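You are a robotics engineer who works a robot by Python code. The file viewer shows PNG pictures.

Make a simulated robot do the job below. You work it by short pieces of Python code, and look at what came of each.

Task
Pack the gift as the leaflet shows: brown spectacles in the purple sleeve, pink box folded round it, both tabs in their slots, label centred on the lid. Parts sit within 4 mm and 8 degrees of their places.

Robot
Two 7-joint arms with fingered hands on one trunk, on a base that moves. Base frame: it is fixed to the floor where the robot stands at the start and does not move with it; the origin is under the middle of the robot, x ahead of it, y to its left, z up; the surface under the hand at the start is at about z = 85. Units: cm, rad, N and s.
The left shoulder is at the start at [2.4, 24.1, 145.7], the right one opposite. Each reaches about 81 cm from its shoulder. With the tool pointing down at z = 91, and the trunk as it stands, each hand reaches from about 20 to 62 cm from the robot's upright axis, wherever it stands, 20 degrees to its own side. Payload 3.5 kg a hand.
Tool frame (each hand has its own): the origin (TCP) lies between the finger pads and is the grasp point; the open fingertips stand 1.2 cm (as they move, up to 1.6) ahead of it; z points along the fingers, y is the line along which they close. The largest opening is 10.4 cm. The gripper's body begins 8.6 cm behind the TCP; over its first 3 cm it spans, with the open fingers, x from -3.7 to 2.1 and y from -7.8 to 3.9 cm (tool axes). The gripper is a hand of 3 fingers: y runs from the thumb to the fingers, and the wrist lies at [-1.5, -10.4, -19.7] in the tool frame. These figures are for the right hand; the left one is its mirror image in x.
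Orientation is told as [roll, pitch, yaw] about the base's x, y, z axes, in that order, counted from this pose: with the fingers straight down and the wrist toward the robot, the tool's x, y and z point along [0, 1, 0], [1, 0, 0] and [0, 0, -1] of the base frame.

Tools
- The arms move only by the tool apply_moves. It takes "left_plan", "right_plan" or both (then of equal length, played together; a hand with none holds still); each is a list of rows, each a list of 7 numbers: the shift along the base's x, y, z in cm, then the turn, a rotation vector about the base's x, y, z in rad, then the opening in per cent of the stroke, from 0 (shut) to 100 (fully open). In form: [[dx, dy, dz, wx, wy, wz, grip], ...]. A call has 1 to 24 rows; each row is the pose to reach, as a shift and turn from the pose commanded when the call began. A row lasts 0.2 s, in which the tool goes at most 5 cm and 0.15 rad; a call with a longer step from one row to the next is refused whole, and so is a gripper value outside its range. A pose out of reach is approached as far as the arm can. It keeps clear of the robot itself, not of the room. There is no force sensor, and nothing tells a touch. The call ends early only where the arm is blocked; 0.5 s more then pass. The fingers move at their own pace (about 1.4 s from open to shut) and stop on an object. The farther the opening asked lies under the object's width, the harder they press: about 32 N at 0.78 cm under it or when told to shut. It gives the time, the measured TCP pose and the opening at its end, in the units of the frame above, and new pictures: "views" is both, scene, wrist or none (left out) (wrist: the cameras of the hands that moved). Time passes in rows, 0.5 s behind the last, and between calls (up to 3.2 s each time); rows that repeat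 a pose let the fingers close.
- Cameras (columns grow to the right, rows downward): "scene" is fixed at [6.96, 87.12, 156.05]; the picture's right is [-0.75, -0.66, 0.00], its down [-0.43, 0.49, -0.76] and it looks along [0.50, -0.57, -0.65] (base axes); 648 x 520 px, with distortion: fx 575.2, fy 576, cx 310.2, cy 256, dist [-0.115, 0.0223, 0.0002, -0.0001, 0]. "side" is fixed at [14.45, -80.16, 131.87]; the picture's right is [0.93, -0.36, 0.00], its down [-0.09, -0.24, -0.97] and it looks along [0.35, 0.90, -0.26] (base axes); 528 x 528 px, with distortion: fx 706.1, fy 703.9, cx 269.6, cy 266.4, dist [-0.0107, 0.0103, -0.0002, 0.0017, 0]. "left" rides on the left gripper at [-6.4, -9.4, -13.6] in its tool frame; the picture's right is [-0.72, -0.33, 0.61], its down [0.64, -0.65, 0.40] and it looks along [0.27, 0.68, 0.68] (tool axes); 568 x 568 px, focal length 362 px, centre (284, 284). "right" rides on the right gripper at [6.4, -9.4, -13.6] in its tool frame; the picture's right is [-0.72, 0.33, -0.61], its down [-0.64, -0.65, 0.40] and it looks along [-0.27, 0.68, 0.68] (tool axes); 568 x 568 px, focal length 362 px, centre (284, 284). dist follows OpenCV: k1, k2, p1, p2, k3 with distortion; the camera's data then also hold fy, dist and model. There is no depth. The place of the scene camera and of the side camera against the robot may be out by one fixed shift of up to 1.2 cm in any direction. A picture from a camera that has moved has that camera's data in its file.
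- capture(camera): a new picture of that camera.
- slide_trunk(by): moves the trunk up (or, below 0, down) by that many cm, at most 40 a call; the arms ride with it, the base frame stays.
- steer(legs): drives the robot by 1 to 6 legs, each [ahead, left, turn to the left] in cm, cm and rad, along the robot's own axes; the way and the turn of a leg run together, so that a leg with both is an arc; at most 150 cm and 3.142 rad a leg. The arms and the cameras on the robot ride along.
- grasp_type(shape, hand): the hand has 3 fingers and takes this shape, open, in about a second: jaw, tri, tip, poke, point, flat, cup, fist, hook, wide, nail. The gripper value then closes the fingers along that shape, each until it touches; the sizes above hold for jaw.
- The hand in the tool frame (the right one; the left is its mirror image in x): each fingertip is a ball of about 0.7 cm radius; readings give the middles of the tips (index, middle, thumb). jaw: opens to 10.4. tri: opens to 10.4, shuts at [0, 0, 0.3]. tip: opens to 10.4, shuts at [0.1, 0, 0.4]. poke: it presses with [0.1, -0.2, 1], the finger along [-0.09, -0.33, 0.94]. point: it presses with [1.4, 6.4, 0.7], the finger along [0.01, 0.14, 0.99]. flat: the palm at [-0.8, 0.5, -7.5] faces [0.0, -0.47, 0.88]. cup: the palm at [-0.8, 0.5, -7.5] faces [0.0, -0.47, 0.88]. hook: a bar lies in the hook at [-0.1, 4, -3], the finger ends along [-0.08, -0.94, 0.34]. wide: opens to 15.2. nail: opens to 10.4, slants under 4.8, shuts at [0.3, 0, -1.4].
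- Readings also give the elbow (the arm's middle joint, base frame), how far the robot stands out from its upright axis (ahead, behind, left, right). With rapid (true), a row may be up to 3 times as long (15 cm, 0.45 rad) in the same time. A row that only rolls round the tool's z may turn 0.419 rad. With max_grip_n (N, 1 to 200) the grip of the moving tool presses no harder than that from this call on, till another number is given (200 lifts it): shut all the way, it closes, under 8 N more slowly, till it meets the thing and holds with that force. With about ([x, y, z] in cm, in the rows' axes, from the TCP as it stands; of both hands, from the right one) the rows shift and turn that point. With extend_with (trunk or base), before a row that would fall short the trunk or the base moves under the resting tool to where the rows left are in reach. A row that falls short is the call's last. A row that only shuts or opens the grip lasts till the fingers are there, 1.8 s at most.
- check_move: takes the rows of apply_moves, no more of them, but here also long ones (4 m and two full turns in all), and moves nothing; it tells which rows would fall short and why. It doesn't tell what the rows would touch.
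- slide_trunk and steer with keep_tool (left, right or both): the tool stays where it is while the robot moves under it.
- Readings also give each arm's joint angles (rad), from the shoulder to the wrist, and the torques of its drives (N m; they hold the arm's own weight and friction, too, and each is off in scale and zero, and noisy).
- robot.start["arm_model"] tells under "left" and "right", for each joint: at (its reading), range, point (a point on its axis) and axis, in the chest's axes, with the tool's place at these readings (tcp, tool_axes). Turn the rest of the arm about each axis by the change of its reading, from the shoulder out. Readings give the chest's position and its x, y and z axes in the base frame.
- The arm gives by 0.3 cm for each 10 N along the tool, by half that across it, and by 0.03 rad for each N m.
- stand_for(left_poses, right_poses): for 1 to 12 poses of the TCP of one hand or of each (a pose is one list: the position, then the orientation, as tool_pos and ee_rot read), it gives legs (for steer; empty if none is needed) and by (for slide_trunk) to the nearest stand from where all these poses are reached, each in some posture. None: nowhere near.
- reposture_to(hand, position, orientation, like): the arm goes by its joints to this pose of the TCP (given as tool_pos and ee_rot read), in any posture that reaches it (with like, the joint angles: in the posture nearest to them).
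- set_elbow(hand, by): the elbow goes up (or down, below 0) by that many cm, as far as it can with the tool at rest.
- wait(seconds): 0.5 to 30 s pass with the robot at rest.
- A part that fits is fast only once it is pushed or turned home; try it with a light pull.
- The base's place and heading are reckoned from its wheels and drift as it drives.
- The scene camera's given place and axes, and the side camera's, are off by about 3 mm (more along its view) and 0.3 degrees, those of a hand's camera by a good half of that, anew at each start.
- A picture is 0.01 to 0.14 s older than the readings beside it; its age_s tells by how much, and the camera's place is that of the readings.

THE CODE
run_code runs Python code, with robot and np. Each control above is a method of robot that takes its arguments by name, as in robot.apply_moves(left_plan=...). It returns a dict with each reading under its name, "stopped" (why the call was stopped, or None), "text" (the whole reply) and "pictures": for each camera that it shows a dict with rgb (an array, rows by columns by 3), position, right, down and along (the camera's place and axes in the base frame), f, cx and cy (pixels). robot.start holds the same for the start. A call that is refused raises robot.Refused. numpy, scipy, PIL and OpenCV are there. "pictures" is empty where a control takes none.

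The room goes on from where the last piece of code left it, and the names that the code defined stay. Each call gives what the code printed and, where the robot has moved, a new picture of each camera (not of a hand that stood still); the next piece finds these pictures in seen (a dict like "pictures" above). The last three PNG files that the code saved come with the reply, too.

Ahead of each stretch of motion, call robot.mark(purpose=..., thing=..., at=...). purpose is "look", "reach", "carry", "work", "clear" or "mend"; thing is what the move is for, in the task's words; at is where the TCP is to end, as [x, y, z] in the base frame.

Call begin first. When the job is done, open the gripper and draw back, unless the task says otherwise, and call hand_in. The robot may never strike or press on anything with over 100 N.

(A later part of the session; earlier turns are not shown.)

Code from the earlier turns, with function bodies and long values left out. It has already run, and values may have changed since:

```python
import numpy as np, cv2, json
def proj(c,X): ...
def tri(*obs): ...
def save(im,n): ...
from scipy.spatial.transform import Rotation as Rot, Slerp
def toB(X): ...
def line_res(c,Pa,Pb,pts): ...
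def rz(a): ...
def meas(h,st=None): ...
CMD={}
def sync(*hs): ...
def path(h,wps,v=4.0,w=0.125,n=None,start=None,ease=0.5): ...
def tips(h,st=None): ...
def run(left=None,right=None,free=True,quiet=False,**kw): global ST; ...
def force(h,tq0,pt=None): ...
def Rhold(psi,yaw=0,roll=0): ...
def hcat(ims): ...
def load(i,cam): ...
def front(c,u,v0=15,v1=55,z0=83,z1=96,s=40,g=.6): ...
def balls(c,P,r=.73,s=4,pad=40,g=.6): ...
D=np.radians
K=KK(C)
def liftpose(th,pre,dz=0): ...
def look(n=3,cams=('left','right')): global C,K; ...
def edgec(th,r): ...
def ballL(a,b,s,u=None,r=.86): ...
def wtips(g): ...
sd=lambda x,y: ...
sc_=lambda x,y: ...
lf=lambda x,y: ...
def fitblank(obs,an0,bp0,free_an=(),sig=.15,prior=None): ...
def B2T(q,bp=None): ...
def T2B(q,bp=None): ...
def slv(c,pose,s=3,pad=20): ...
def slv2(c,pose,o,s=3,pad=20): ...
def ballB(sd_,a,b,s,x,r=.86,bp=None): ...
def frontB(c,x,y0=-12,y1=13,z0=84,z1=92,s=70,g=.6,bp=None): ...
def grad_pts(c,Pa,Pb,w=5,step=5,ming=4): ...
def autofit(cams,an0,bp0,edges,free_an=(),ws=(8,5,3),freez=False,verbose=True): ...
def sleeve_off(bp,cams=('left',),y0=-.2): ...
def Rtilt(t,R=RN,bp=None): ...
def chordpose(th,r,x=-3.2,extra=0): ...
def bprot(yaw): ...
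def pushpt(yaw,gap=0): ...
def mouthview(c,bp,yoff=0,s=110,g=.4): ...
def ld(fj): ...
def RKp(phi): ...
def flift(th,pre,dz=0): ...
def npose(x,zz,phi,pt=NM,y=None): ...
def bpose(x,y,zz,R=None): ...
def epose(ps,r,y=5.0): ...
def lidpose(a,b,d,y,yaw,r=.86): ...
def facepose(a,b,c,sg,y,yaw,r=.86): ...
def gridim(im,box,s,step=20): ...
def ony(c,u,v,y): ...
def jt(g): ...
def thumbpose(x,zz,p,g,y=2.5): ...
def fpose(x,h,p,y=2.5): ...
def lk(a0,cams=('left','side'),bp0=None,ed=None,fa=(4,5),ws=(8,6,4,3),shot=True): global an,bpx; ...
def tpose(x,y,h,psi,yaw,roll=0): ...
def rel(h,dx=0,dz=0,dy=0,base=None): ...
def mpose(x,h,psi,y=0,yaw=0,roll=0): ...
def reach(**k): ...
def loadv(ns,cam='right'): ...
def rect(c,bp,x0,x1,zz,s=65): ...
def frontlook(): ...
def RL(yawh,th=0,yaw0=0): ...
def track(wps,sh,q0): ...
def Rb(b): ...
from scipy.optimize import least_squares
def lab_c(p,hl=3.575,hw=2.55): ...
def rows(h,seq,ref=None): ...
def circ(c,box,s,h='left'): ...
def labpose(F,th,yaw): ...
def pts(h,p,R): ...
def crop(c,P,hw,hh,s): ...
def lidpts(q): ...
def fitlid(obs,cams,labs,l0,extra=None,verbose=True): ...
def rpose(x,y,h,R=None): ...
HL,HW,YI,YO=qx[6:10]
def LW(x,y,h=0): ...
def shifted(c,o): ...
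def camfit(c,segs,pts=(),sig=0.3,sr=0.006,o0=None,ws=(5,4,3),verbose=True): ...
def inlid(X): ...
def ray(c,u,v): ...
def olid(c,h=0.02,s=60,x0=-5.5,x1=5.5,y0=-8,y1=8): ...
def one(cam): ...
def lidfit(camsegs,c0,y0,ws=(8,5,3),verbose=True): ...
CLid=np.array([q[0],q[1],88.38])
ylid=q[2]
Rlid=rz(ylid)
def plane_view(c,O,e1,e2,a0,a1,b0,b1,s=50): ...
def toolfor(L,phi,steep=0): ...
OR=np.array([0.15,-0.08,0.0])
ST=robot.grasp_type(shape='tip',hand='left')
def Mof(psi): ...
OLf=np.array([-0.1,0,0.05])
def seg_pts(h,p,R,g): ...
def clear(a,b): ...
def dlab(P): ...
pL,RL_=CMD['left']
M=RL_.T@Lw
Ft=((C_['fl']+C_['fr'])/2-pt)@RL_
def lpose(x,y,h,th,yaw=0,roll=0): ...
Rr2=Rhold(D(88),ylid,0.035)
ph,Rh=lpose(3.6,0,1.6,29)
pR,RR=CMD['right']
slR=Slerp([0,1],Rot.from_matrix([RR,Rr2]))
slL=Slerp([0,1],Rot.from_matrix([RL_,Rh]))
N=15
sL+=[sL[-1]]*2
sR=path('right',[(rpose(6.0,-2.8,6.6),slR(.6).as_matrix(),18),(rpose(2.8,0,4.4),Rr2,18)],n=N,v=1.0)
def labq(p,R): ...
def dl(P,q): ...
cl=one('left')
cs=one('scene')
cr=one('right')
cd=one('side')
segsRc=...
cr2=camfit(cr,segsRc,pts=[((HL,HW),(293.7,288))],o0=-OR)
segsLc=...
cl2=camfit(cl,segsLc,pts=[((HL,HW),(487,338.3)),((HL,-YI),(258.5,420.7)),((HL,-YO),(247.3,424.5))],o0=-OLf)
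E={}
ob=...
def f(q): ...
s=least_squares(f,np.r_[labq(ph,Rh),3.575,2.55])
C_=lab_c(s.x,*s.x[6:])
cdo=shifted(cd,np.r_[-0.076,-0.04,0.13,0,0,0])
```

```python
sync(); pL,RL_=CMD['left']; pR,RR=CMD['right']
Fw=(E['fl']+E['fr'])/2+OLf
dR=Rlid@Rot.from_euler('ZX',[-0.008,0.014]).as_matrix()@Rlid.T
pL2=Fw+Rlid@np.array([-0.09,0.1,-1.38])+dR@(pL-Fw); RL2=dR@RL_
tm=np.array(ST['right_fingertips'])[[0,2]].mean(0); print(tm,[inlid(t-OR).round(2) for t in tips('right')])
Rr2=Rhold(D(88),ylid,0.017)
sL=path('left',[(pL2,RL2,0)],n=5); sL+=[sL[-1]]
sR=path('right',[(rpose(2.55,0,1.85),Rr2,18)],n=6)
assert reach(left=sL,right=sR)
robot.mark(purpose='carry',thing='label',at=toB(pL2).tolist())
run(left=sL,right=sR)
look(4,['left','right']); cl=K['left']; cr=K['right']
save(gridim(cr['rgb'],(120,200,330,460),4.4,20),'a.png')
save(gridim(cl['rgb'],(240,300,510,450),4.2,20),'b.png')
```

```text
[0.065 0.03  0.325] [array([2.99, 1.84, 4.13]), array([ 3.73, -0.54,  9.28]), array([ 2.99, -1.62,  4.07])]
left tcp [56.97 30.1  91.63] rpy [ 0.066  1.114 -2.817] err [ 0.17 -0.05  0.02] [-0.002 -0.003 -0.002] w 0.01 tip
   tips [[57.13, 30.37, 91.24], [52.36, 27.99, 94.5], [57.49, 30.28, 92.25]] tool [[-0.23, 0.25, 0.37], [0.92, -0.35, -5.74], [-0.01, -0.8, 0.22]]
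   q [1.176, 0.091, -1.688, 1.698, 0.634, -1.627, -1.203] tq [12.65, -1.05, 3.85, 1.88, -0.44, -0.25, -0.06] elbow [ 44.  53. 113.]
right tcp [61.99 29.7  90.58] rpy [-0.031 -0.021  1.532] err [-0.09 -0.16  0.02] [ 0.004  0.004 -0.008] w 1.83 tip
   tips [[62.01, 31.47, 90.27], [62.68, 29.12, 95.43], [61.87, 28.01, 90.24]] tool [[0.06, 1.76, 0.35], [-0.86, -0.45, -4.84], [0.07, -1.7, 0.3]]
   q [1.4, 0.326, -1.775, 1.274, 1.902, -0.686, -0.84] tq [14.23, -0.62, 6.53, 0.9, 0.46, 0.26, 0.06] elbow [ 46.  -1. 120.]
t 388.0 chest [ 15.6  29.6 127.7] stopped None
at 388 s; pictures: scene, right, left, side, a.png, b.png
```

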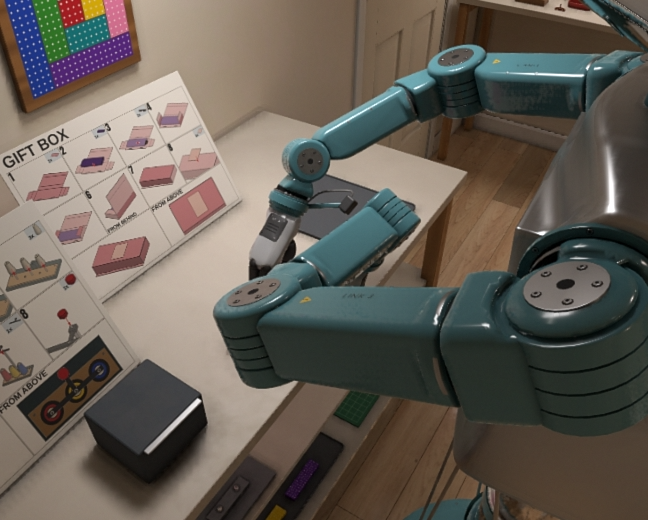

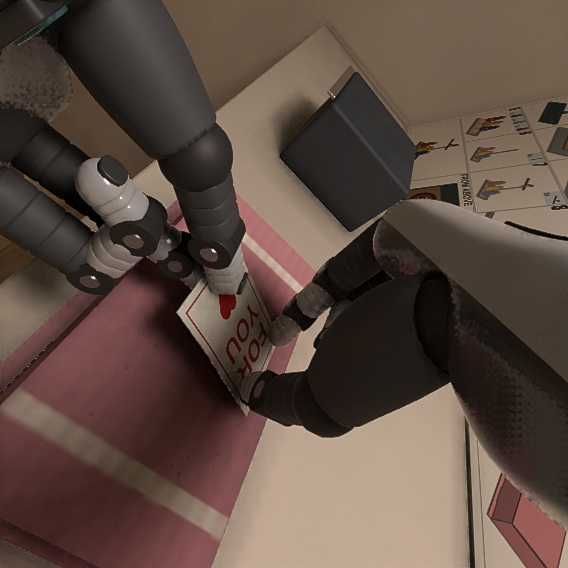

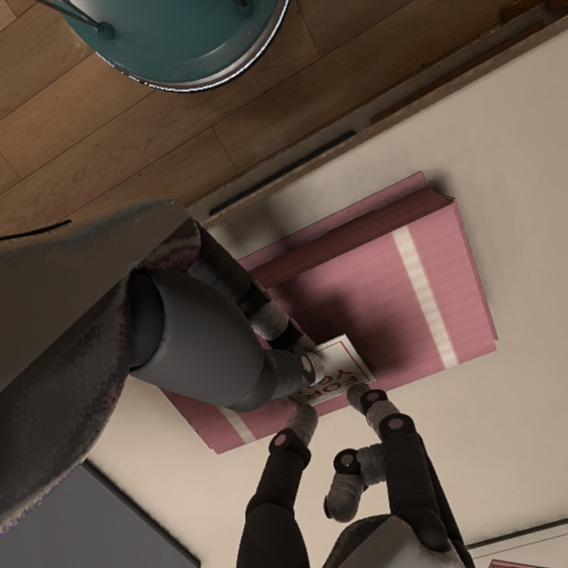

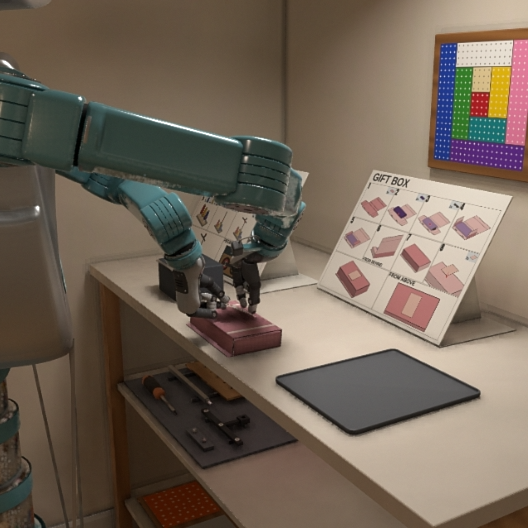

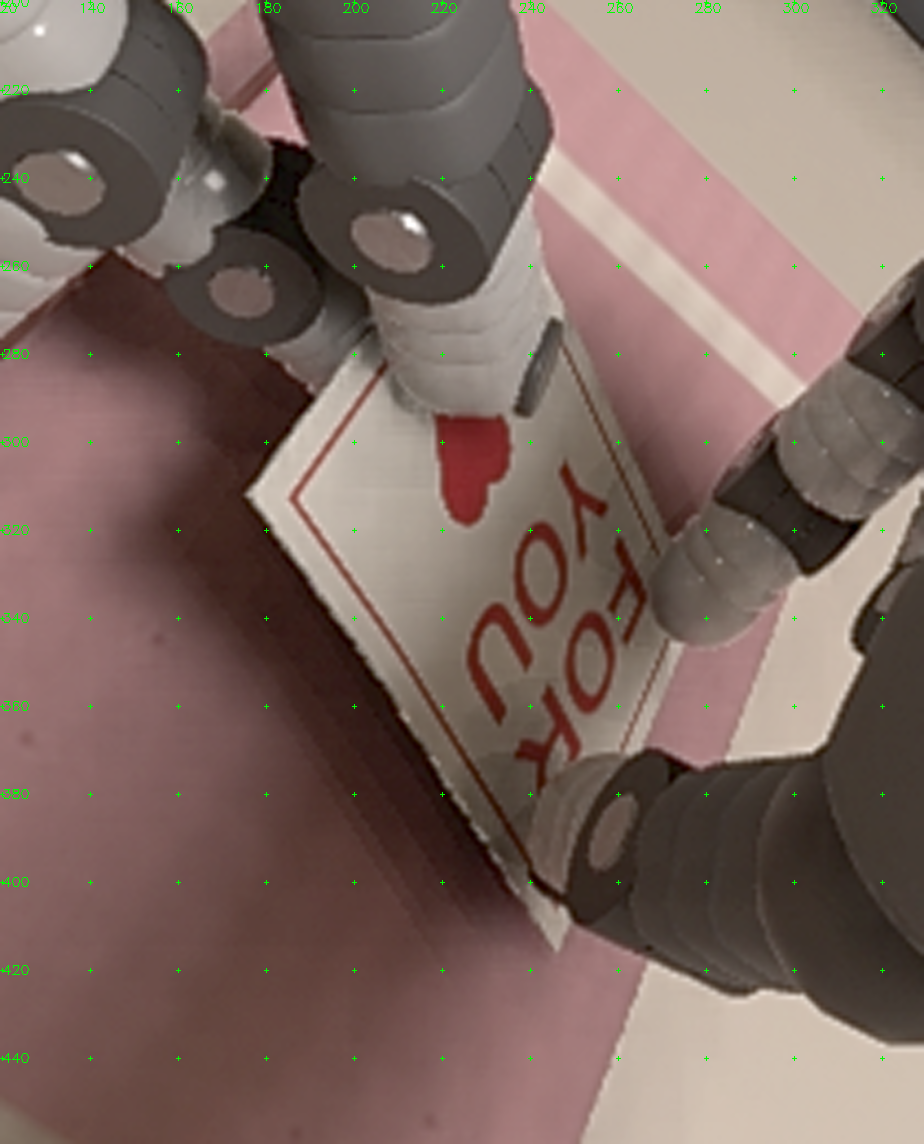

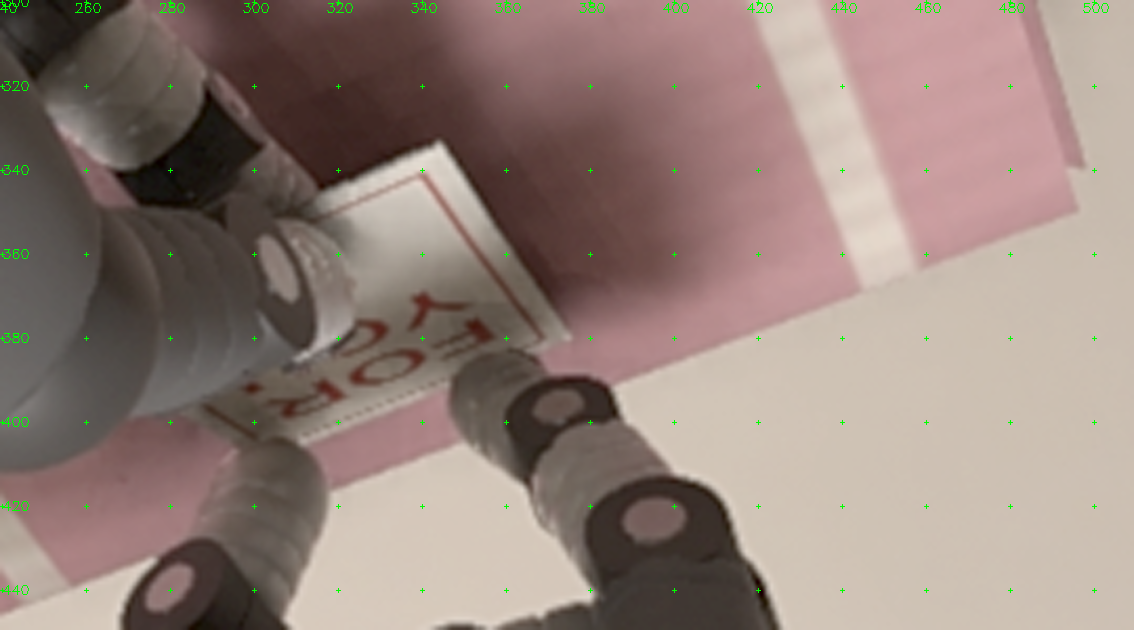

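```python
segsRd=[((HL,-8.5),(HL,-4.5)),((-4,-YI),(4.3,-YI)),((-3.5,-YO),(4.3,-YO)),((0,YI),(3.5,YI)),((0,YO),(3.5,YO)),((-1,HW),(3.5,HW)),((-HL,-6),(-HL,-3.5)),((HL,0),(HL,1.5))]
segsLd=[((-HL,-1),(-HL,6)),((-HL,7.6),(-HL,9.4)),((-4.3,YI),(4.3,YI)),((-4.3,YO),(4.3,YO)),((HL,3.5),(HL,6)),((HL,7.6),(HL,9.3)),((HL,-9.3),(HL,-7.6)),((HL,-6.3),(HL,-5.3)),((2.5,-YI),(4.5,-YI)),((3,-YO),(4.5,-YO))]
cr2=camfit(cr,segsRd,o0=-OR); cl2=camfit(cl,segsLd,pts=[((HL,HW),(496.3,349.7))],o0=-OLf)
ob=[(cl2,'nl',344.3,333),(cl2,'fl',375.3,379.7),(cr2,'fr',246,416),(cr2,'nr',175.3,312)]
def f(q):
    C_=lab_c(q,3.5,2.5); return np.concatenate([(proj(c,C_[k][None])[0]-[u,v]) for c,k,u,v in ob]+[line_res(cr2,C_['fl'],C_['fr'],np.array([[274.5,347],[265.5,369.]])),line_res(cr2,C_['fl'],C_['nl'],np.array([[247,268.],[271,319]]))])
s=least_squares(f,labq(*CMD['left'])); print(s.fun.round(1)); C_=lab_c(s.x,3.5,2.5)
for k in C_: print(k,inlid(C_[k]).round(2))
print('ypr',Rot.from_matrix(Rlid.T@Rot.from_rotvec(s.x[3:6]).as_matrix()).as_euler('ZYX',degrees=True))
print([inlid(t-OLf).round(2) for t in tips('left')],[inlid(t-OR).round(2) for t in tips('right')])
for k,a,b in(('idx',(280,333),(358,394)),('thumb',(254.5,386),(302.5,417))):
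    t=tri((cr2,*a),(cl2,*b)); print(k,inlid(t[0]).round(2),t[1])
```

```text
[-0.146 -0.033 -0.069  0.011  0.001  0.   ] [(9, 0.02), (12, 0.31), (12, -0.14), (12, -0.02), (12, 0.1), (12, 0.0), (12, -0.1), (7, 0.46)]
[ 0.226  0.015  0.171 -0.004  0.009  0.   ] [(11, -0.13), (12, -0.13), (12, -0.18), (12, 0.13), (12, 0.23), (12, 0.01), (12, 0.1), (12, 0.02), (12, 0.2), (12, -0.45)]
[-0.2  0.7  0.9  0.4 -0.2 -0.6  0.2 -0.5  0.4  0.   1.1  0.8]
nl [-2.55  2.45  3.47]
fl [3.6  2.49 0.13]
fr [ 3.61 -2.51  0.08]
nr [-2.54 -2.55  3.42]
ypr [ 0.426 28.473  0.629]
[array([-2.12,  0.25,  2.81]), array([-6.8 , -2.28,  6.07]), array([-1.75,  0.16,  3.82])] [array([2.48, 1.57, 1.89]), array([ 3.22, -0.76,  7.05]), array([ 2.44, -1.89,  1.86])]
idx [2.67 1.38 1.76] [0.04, 0.04]
thumb [ 2.49 -2.08  1.99] [0.04, 0.04]
at 388 s; pictures: none, as the robot has not moved
```

```python
sync(); pL,RL_=CMD['left']; tqR=np.array(ST['right_joint torques'])
RR=CMD['right'][1]
hs=[1.62,1.38,1.2,1.02,0.85,0.65,0.45]; dz=[0.05,0.12,0.4,0.68,0.93,0.95,0.95]
sR=[(rpose(2.5,0.08 if i else -0.02,h,RR),RR,18) for i,h in enumerate(hs)]
sL=[(pL+Rlid@[-0.14*min(1,(i+1)/3),0,-d],RL_,0) for i,d in enumerate(dz)]
robot.mark(purpose='work',thing='label',at=toB(sR[-1][0]).tolist())
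run(left=sL,right=sR,free=False)
print(force('right',tqR,meas('right')[0]),[inlid(t-OR).round(2) for t in tips('right')])
look(4,['left','right']); cl=K['left']; cr=K['right']
cr2=camfit(cr,segsRd,o0=-OR); cl2=camfit(cl,segsLd,o0=-OLf)
save(olid(cr2),'a.png'); save(olid(cl2),'b.png')
save(gridim(cr['rgb'],(120,200,330,460),4.4,20),'c.png')
```

```text
left tcp [56.67 30.28 90.6 ] rpy [ 0.066  1.114 -2.817] err [-0.16  0.17 -0.08] [0. 0. 0.] w 0.01 tip
   tips [[56.83, 30.55, 90.21], [52.07, 28.16, 93.47], [57.19, 30.45, 91.22]] tool [[-0.23, 0.25, 0.37], [0.92, -0.35, -5.74], [-0.01, -0.8, 0.22]]
   q [1.159, 0.091, -1.702, 1.684, 0.616, -1.609, -1.196] tq [11.98, -1.31, 4.05, 2.02, -0.42, -0.35, -0.04] elbow [ 44.  53. 113.]
right tcp [62.18 30.08 89.8 ] rpy [-0.032 -0.021  1.532] err [0.14 0.13 0.64] [-0.    -0.001 -0.   ] w 1.88 tip
   tips [[62.2, 31.84, 89.49], [62.87, 29.5, 94.65], [62.06, 28.39, 89.46]] tool [[0.06, 1.76, 0.35], [-0.86, -0.45, -4.84], [0.07, -1.7, 0.3]]
   q [1.377, 0.312, -1.77, 1.248, 1.897, -0.681, -0.855] tq [10.64, 0.19, 3.81, 1.0, 0.06, 0.2, 0.04] elbow [ 46.  -1. 119.]
t 389.5 chest [ 15.6  29.6 127.8] stopped None
[ 0.8  1.2 -8.3] [array([2.66, 1.95, 1.11]), array([ 3.39, -0.38,  6.27]), array([ 2.62, -1.51,  1.08])]
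[-0.067 -0.093 -0.185  0.009  0.002 -0.   ] [(10, 0.0), (12, 0.18), (12, 0.03), (12, -0.07), (12, 0.07), (10, 0.19), (12, -0.09), (7, 0.62)]
[ 0.141  0.037  0.036 -0.005  0.005 -0.002] [(11, -0.13), (12, -0.11), (12, -0.16), (12, 0.21), (12, 0.18), (12, -0.01), (12, -0.0), (12, -0.01), (12, 0.24), (12, -0.43)]
at 390 s; pictures: scene, right, left, side, a.png, b.png, c.png
```

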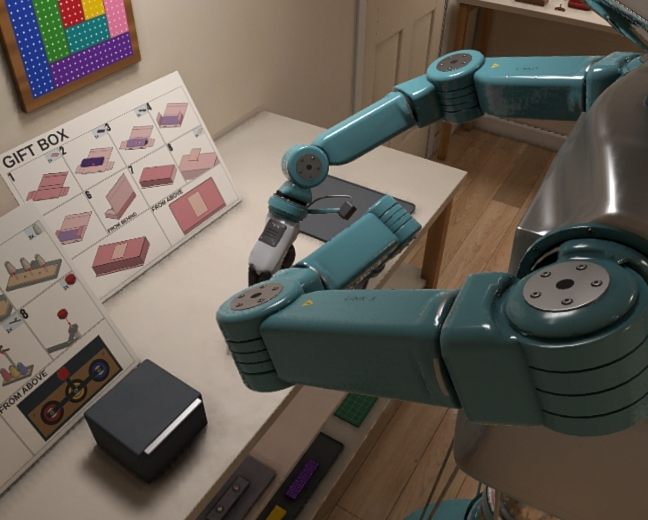

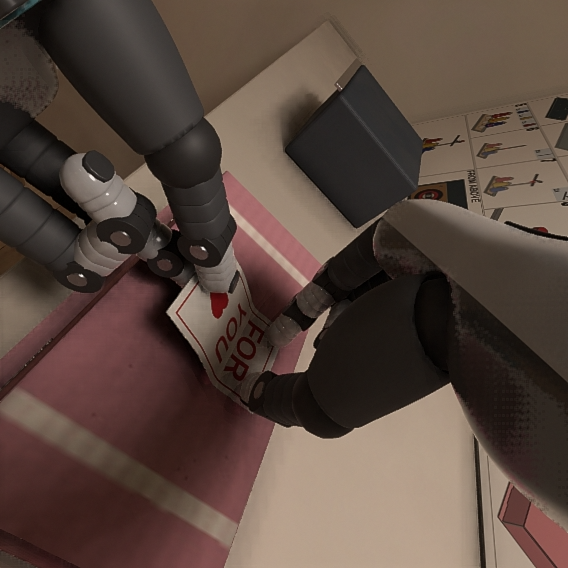

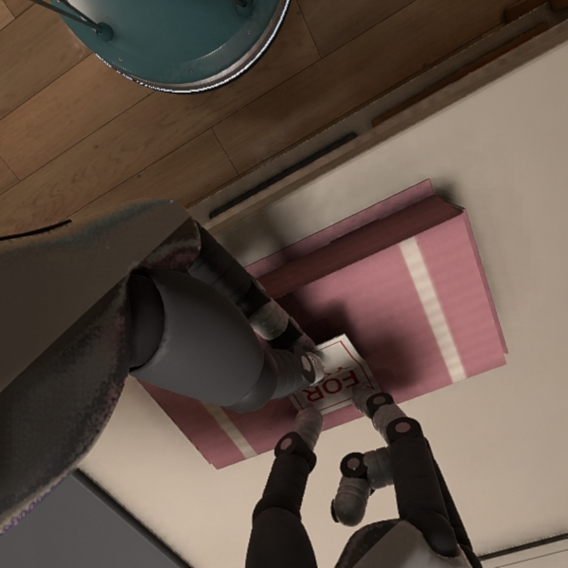

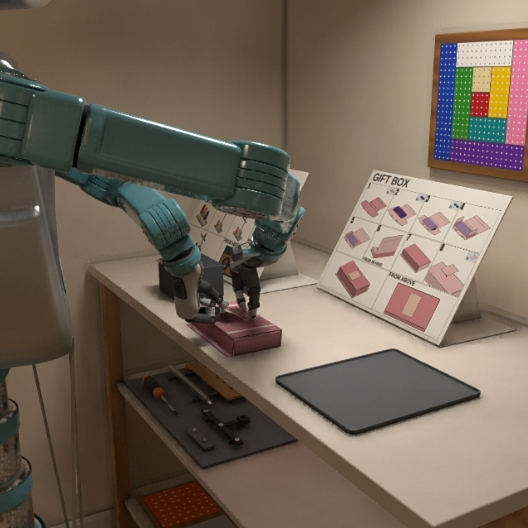

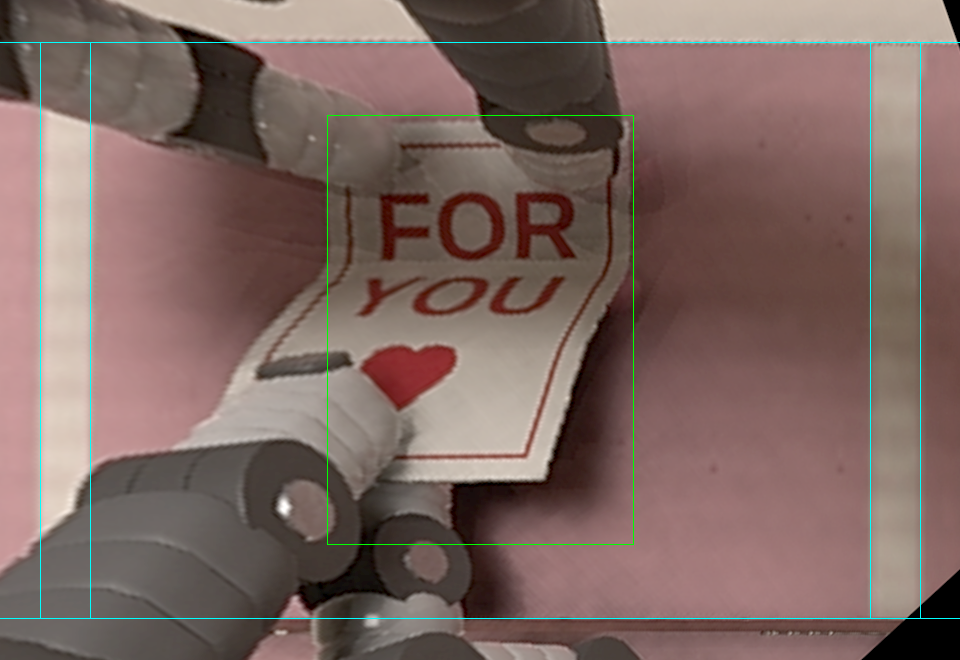

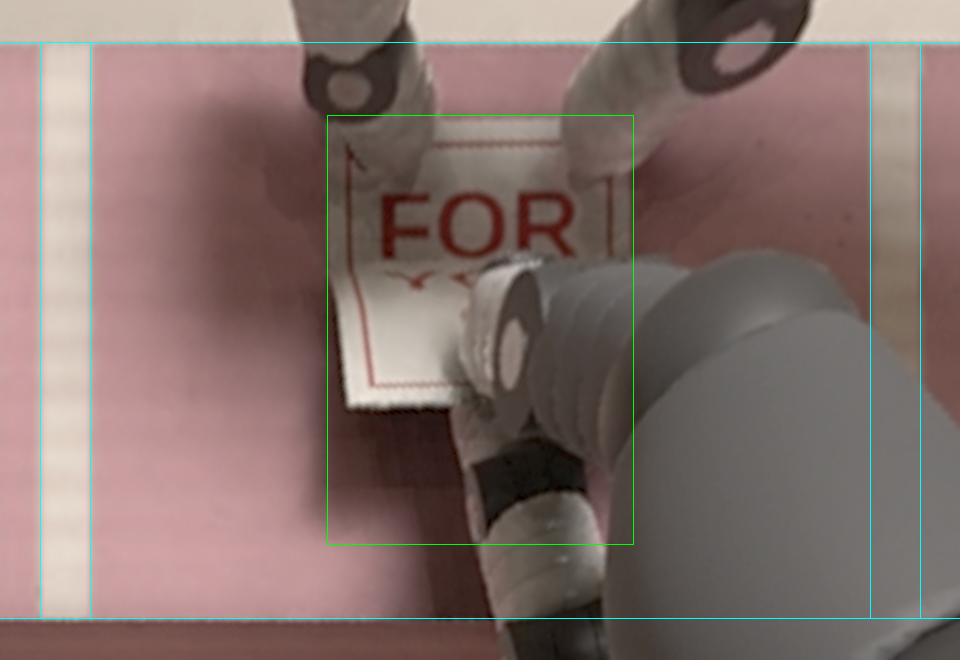

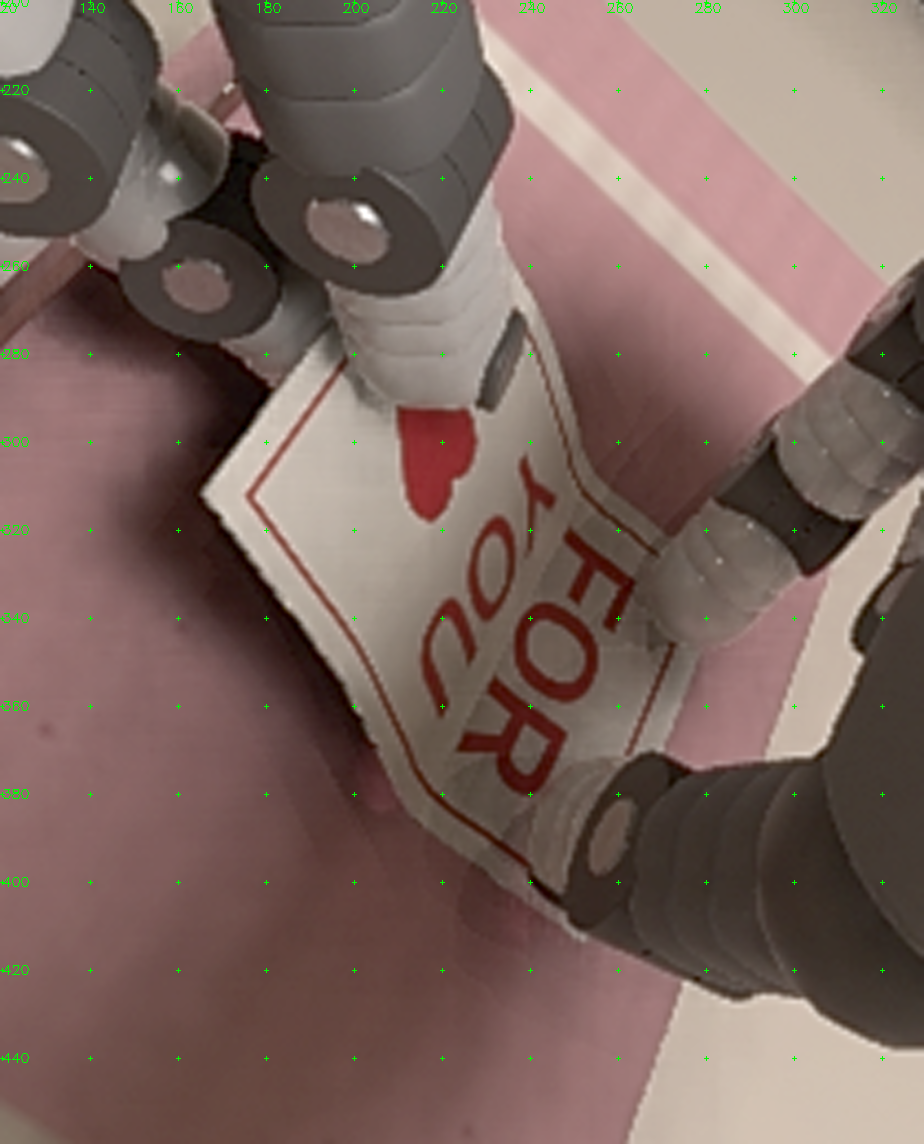

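```python
pR,RR=CMD['right']; pL,RL_=CMD['left']
pR2=pR+[0,0,-0.42]
sR=[(pR+[0,0,-.21],RR,18),(pR2,RR,18)]
o1=pL+[0,0,0.2]; o2=o1+Rlid@[-3.4,0,0.25]
sL=[(pL,RL_,0),(pL,RL_,0),(o1,RL_,10),(o1,RL_,10)]+path('left',[(o2,RL_,12)],start=(o1,RL_,10),n=8)
sR+=[sR[-1]]*(len(sL)-2)
tqL=np.array(ST['left_joint torques'])
assert reach(left=sL,right=sR)
robot.mark(purpose='clear',thing='label',at=toB(o2).tolist())
run(left=sL,right=sR,free=False)
print('R',force('right',tqR,meas('right')[0]),'L',force('left',tqL))
cl=one('left'); cr=one('right')
cr2=camfit(cr,segsRd,o0=-OR); cl2=camfit(cl,segsLd,o0=-OLf)
save(olid(cr2),'a.png'); save(olid(cl2),'b.png')
save(gridim(cr['rgb'],(60,180,330,460),3.8,20),'c.png')
```

```text
left tcp [53.33 30.22 91.25] rpy [ 0.065  1.115 -2.815] err [-0.1   0.01  0.12] [ 0.001 -0.001  0.003] w 1.26 tip
   tips [[53.13, 30.11, 89.91], [49.61, 28.36, 93.73], [54.2, 30.46, 92.37]] tool [[0.01, 1.3, 0.39], [0.88, -0.41, -4.75], [0.03, -1.4, 0.31]]
   q [1.14, 0.091, -1.717, 1.796, 0.6, -1.696, -1.119] tq [10.98, -1.98, 3.81, 2.08, -0.44, -0.24, -0.07] elbow [ 44.  53. 112.]
right tcp [62.11 30.25 89.56] rpy [-0.034 -0.02   1.532] err [0.07 0.31 0.82] [-0.001 -0.003 -0.   ] w 1.94 tip
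   tips [[62.13, 32.02, 89.24], [62.83, 29.75, 94.31], [62.15, 28.66, 89.29]] tool [[0.06, 1.76, 0.35], [-0.9, -0.38, -4.73], [-0.1, -1.59, 0.24]]
   q [1.374, 0.302, -1.768, 1.236, 1.897, -0.682, -0.857] tq [8.99, 1.4, 1.17, -1.37, -0.69, -0.47, -0.23] elbow [ 46.  -1. 119.]
t 393.1 chest [ 15.4  29.6 127.7] stopped None
R [  2.4  -1.2 -14.3] L [-0.5 -0.8 -0.9]
[-0.203 -0.201 -0.084  0.006  0.003 -0.014] [(12, -0.18), (5, 0.49), (12, -0.17), (12, -0.05), (12, 0.28), (2, 0.07)]
[-0.196 -0.062 -0.601  0.002 -0.037 -0.014] [(9, 0.25), (6, 0.26), (12, -0.31), (12, -0.03), (12, -0.1), (12, -0.12), (12, -0.02), (12, -0.1), (12, 0.3), (12, -0.15)]
at 393 s; pictures: scene, right, left, side, a.png, b.png, c.png
```

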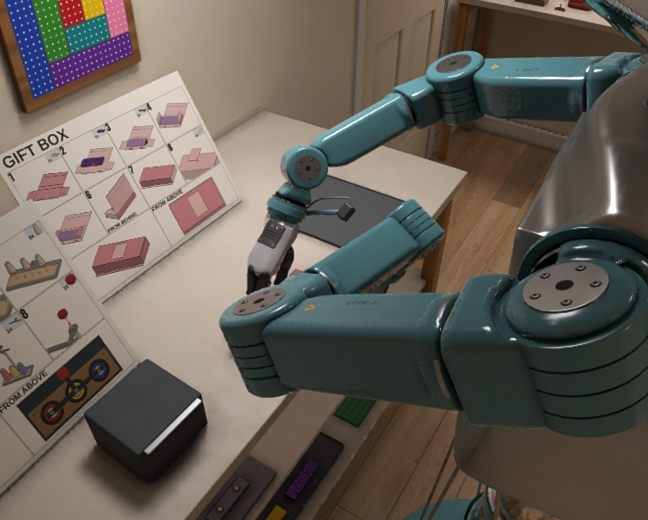

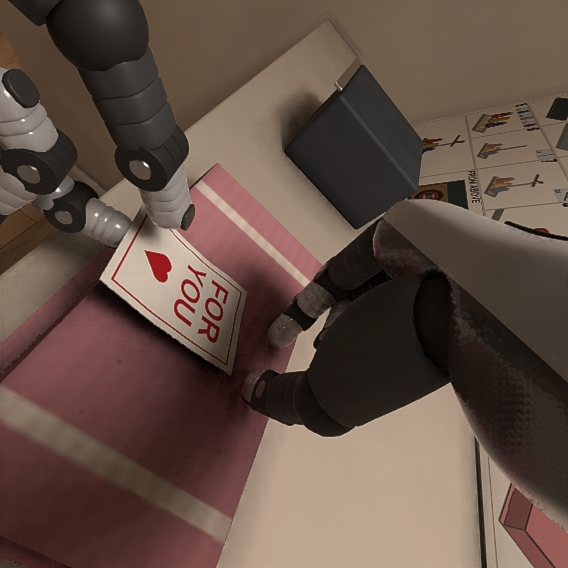

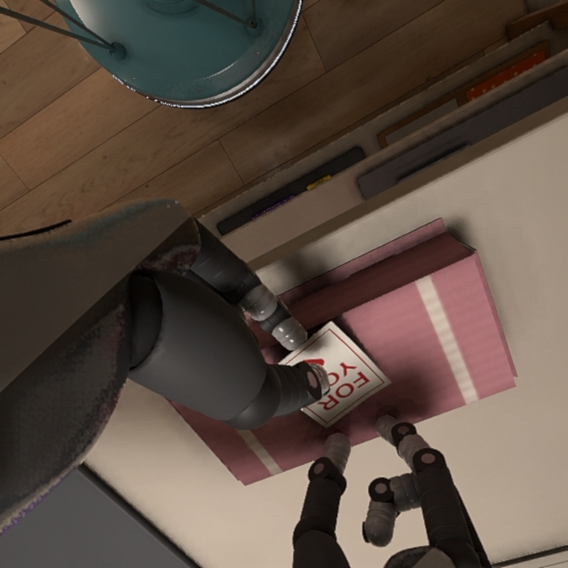

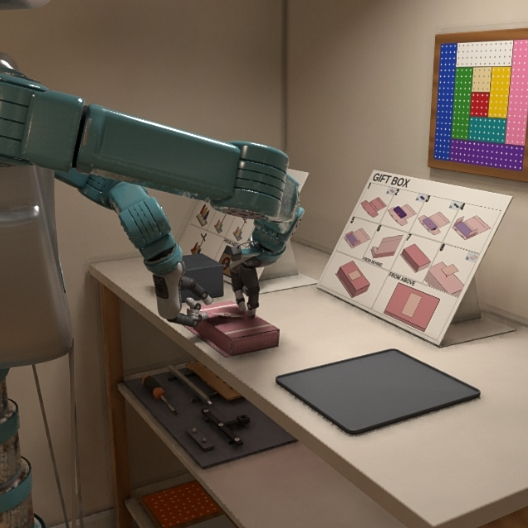

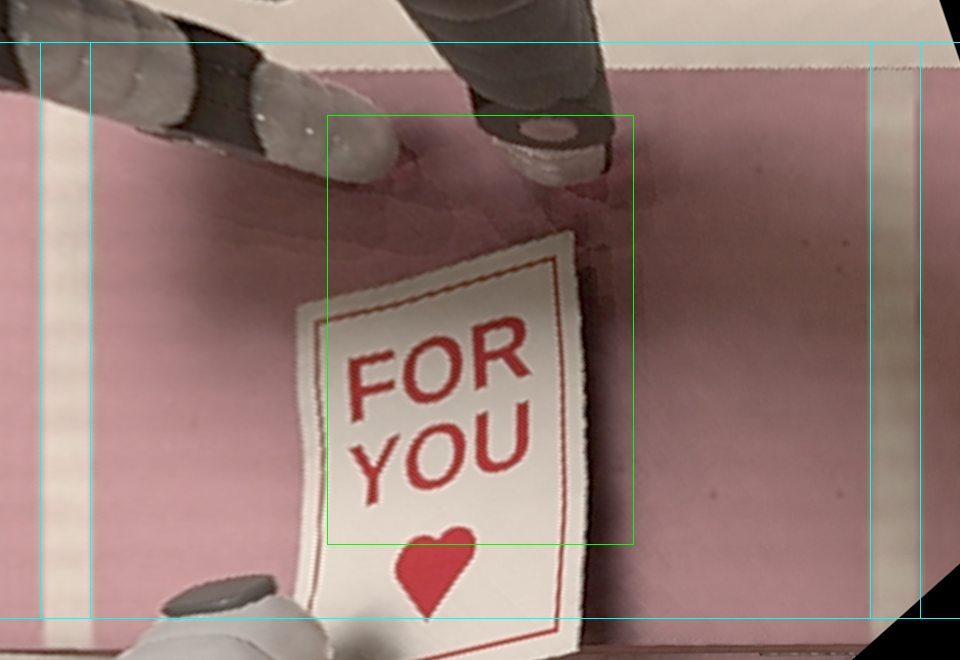

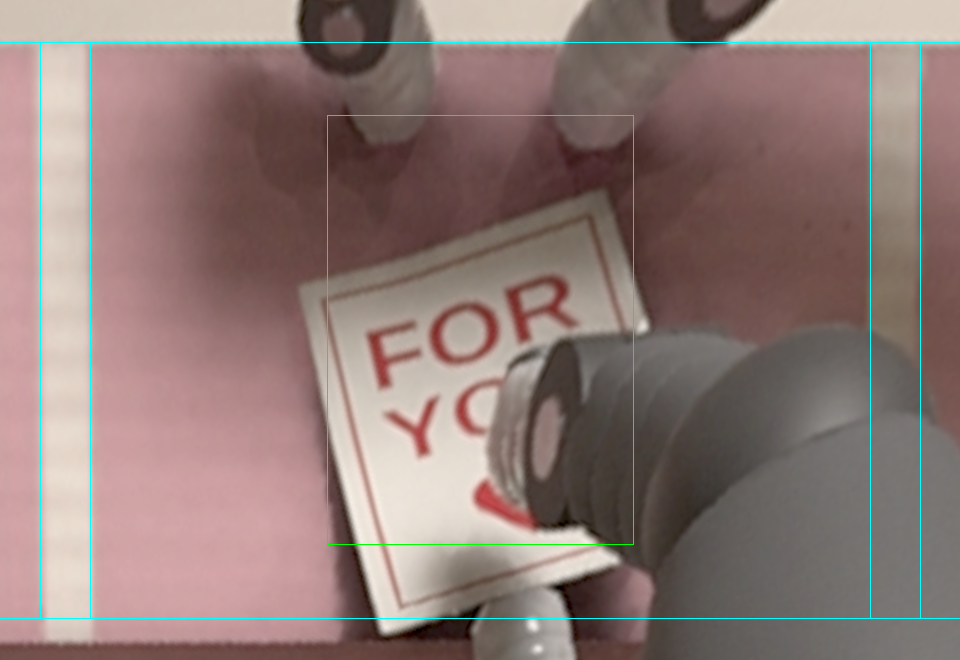

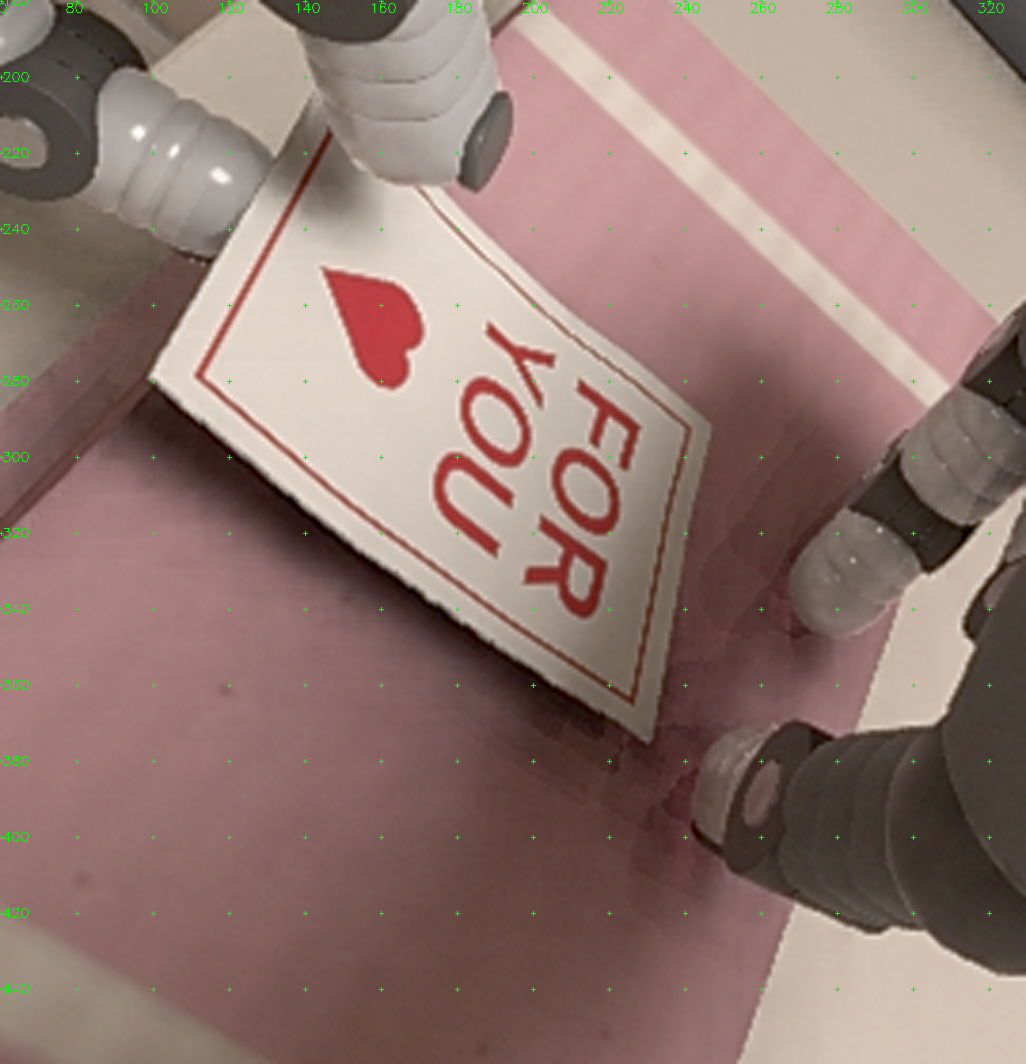

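```python
cd_old=cd; cl=one('left'); cr=one('right'); cd=one('side')
cr0=shifted(cr,np.r_[-0.1,-0.06,-0.13,0.01,0.0015,0]); cl0=shifted(cl,np.r_[0.17,0.03,0.09,-0.004,0.007,-0.001])
segsLe=[((-HL,3.5),(-HL,6)),((-HL,7.6),(-HL,9.4)),((-4.3,YI),(4.3,YI)),((-4.3,YO),(4.3,YO)),((HL,3.5),(HL,6)),((HL,7.6),(HL,9.3)),((HL,-9.3),(HL,-7.6)),((HL,-6.3),(HL,-5.3)),((2.5,-YI),(4.5,-YI)),((3,-YO),(4.5,-YO))]
qr=lidfit([(cr0,segsRd)],CLid+[-.4,0,0],ylid); ql=lidfit([(cl0,segsLe)],CLid+[-.4,0,0],ylid); print('was',CLid,ylid)
save(np.vstack([gridim(c['rgb'],(175,285,295,365),7,20) for c in(cd_old,cd)]),'a.png')
save(gridim(cl['rgb'],(240,290,420,450),6,10),'b.png')
save(gridim(cr['rgb'],(40,170,200,310),7,10),'c.png')
```

```text
[58.854 30.327 -0.008] [(10, -0.4), (12, -0.0), (9, 0.4), (12, -0.1), (12, -0.2), (10, -0.1), (12, 0.1), (9, 0.3)]
[58.802 30.252 -0.011] [(12, 0.0), (12, 0.1), (12, -0.2), (12, 0.2), (12, -0.1), (12, -0.1), (12, 0.1), (12, -0.0), (12, 0.2), (12, -0.3)]
was [59.334 30.058 88.38 ] -0.030771397273153082
at 393 s; pictures: a.png, b.png, c.png
```

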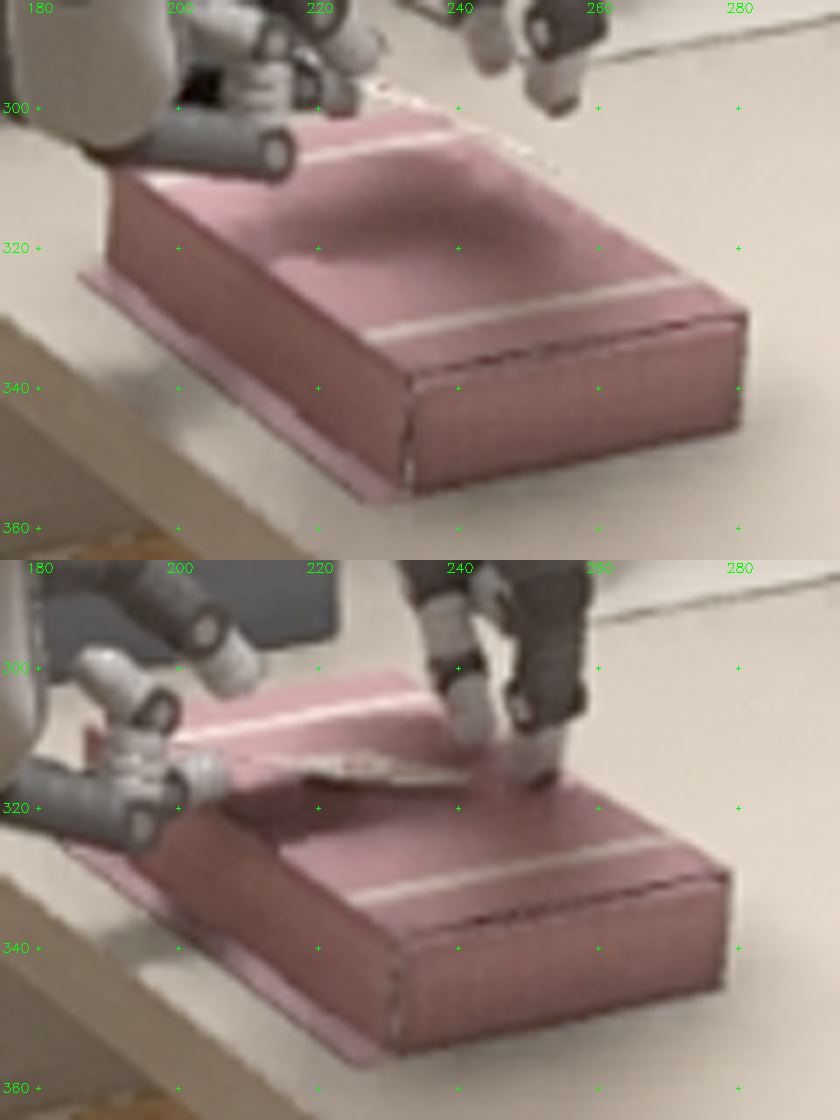

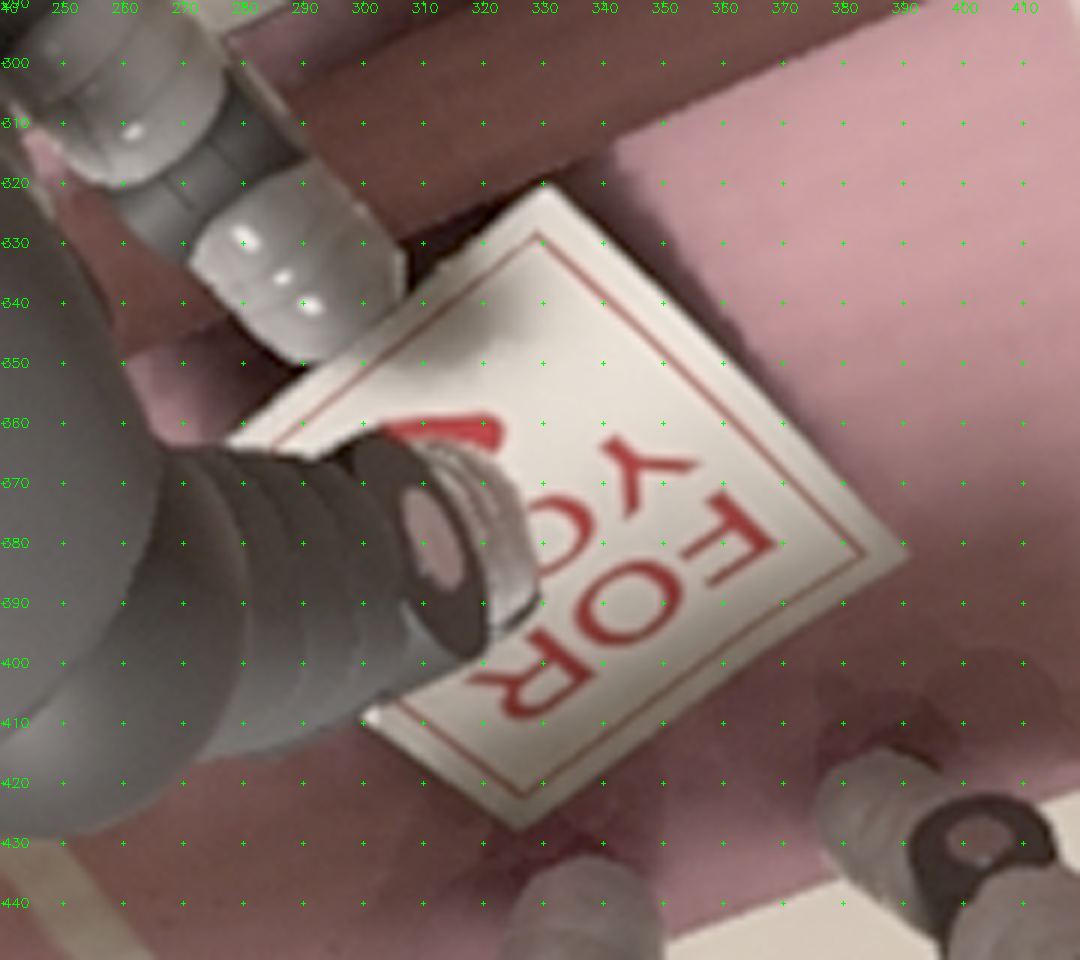

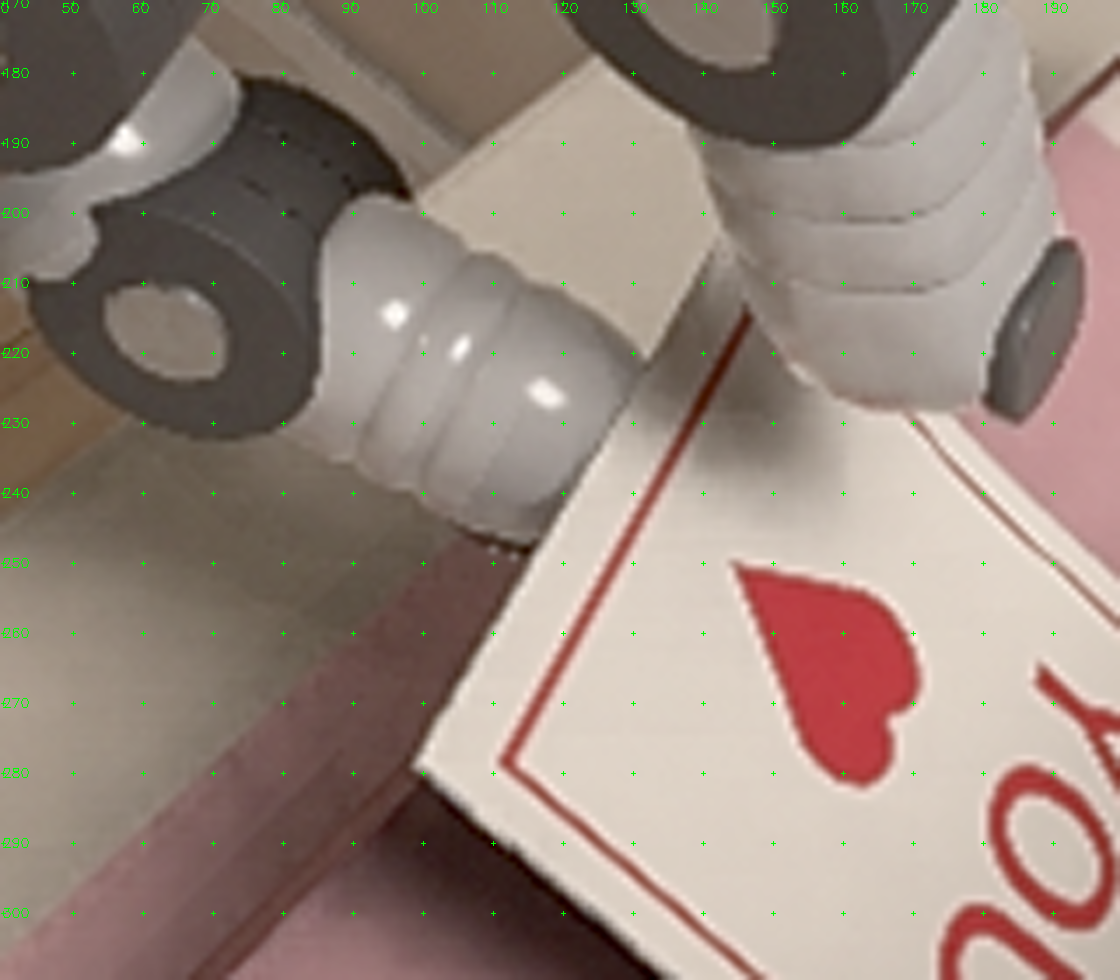

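```python
CLid_old=CLid.copy(); Rlid_old=Rlid.copy()
q=(qr+ql)/2; CLid=np.array([q[0],q[1],88.38]); ylid=q[2]; Rlid=rz(ylid)
cr2=camfit(cr,segsRd,o0=-OR); cl2=camfit(cl,segsLe,o0=-OLf)
cdo=shifted(cd,np.r_[-0.076,-0.04,0.13,0,0,0])
for k,o in(('fl',[(cr2,247,292),(cl2,391.3,381.7)]),('fr',[(cr2,231.5,375),(cl2,325.5,428.3)]),('idx',[(cr2,114,228),(cl2,293.5,336.5)])):
    t=tri(*o); E[k]=t[0]; print(k,inlid(t[0]).round(2),t[1])
def ondist(c,uv,P,L):
    o,d=ray(c,*uv); b=(P-o)@d; D_=b*b-((P-o)@(P-o)-L*L); return [inlid(o+d*(b+s_*np.sqrt(max(D_,0)))).round(2) for s_ in(-1,1)]
print('nl',ondist(cl2,(330.7,319.7),E['fl'],6.98)); print('nr',ondist(cr2,(98.5,279),E['fr'],6.99))
def f(t):
    o,d=ray(cl2,330.7,319.7); A=o+d*t[0]; o,d=ray(cr2,98.5,279); B=o+d*t[1]
    return np.r_[line_res(cr2,A,B,np.array([[131,222.],[142,204]])),line_res(cl2,A,B,np.array([[277,363.],[305,340.5]])),(np.linalg.norm(A-B)-5)*10],A,B
s=least_squares(lambda t:f(t)[0],[17.,17.]); r_,A,B=f(s.x); print(r_.round(1),inlid(A).round(2),inlid(B).round(2))
print([inlid(t-OLf).round(2) for t in tips('left')],[inlid(t-OR).round(2) for t in tips('right')])
```

```text
[-0.122 -0.095 -0.082  0.008  0.003 -0.001] [(10, -0.06), (12, 0.15), (12, 0.15), (12, -0.08), (12, 0.12), (11, 0.06), (12, -0.1), (10, 0.42)]
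[ 0.154  0.032  0.064 -0.003  0.005  0.   ] [(12, -0.09), (12, -0.04), (12, -0.19), (12, 0.22), (12, -0.0), (12, 0.12), (12, 0.07), (12, -0.01), (12, 0.2), (12, -0.35)]
fl [0.92 3.03 0.01] [0.01, 0.01]
fr [ 1.88 -1.89  0.63] [0.0, 0.0]
idx [-5.68 -0.27  1.54] [0.05, 0.05]
nl [array([-5.75,  1.9 ,  1.73]), array([-1.01,  0.7 , -6.28])]
nr [array([-4.73, -3.07,  2.56]), array([-4.95, -1.21, -0.7 ])]
[ 0.3 -0.2 -0.5 -0.3  0.5] [-5.77  1.91  1.77] [-4.74 -2.99  2.43]
[array([-5.59, -0.23,  1.48]), array([-9.1 , -2.02,  5.3 ]), array([-4.53,  0.13,  3.94])] [array([3.13, 1.84, 0.86]), array([ 3.85, -0.43,  5.93]), array([ 3.19, -1.52,  0.91])]
at 393 s; pictures: none, as the robot has not moved
```

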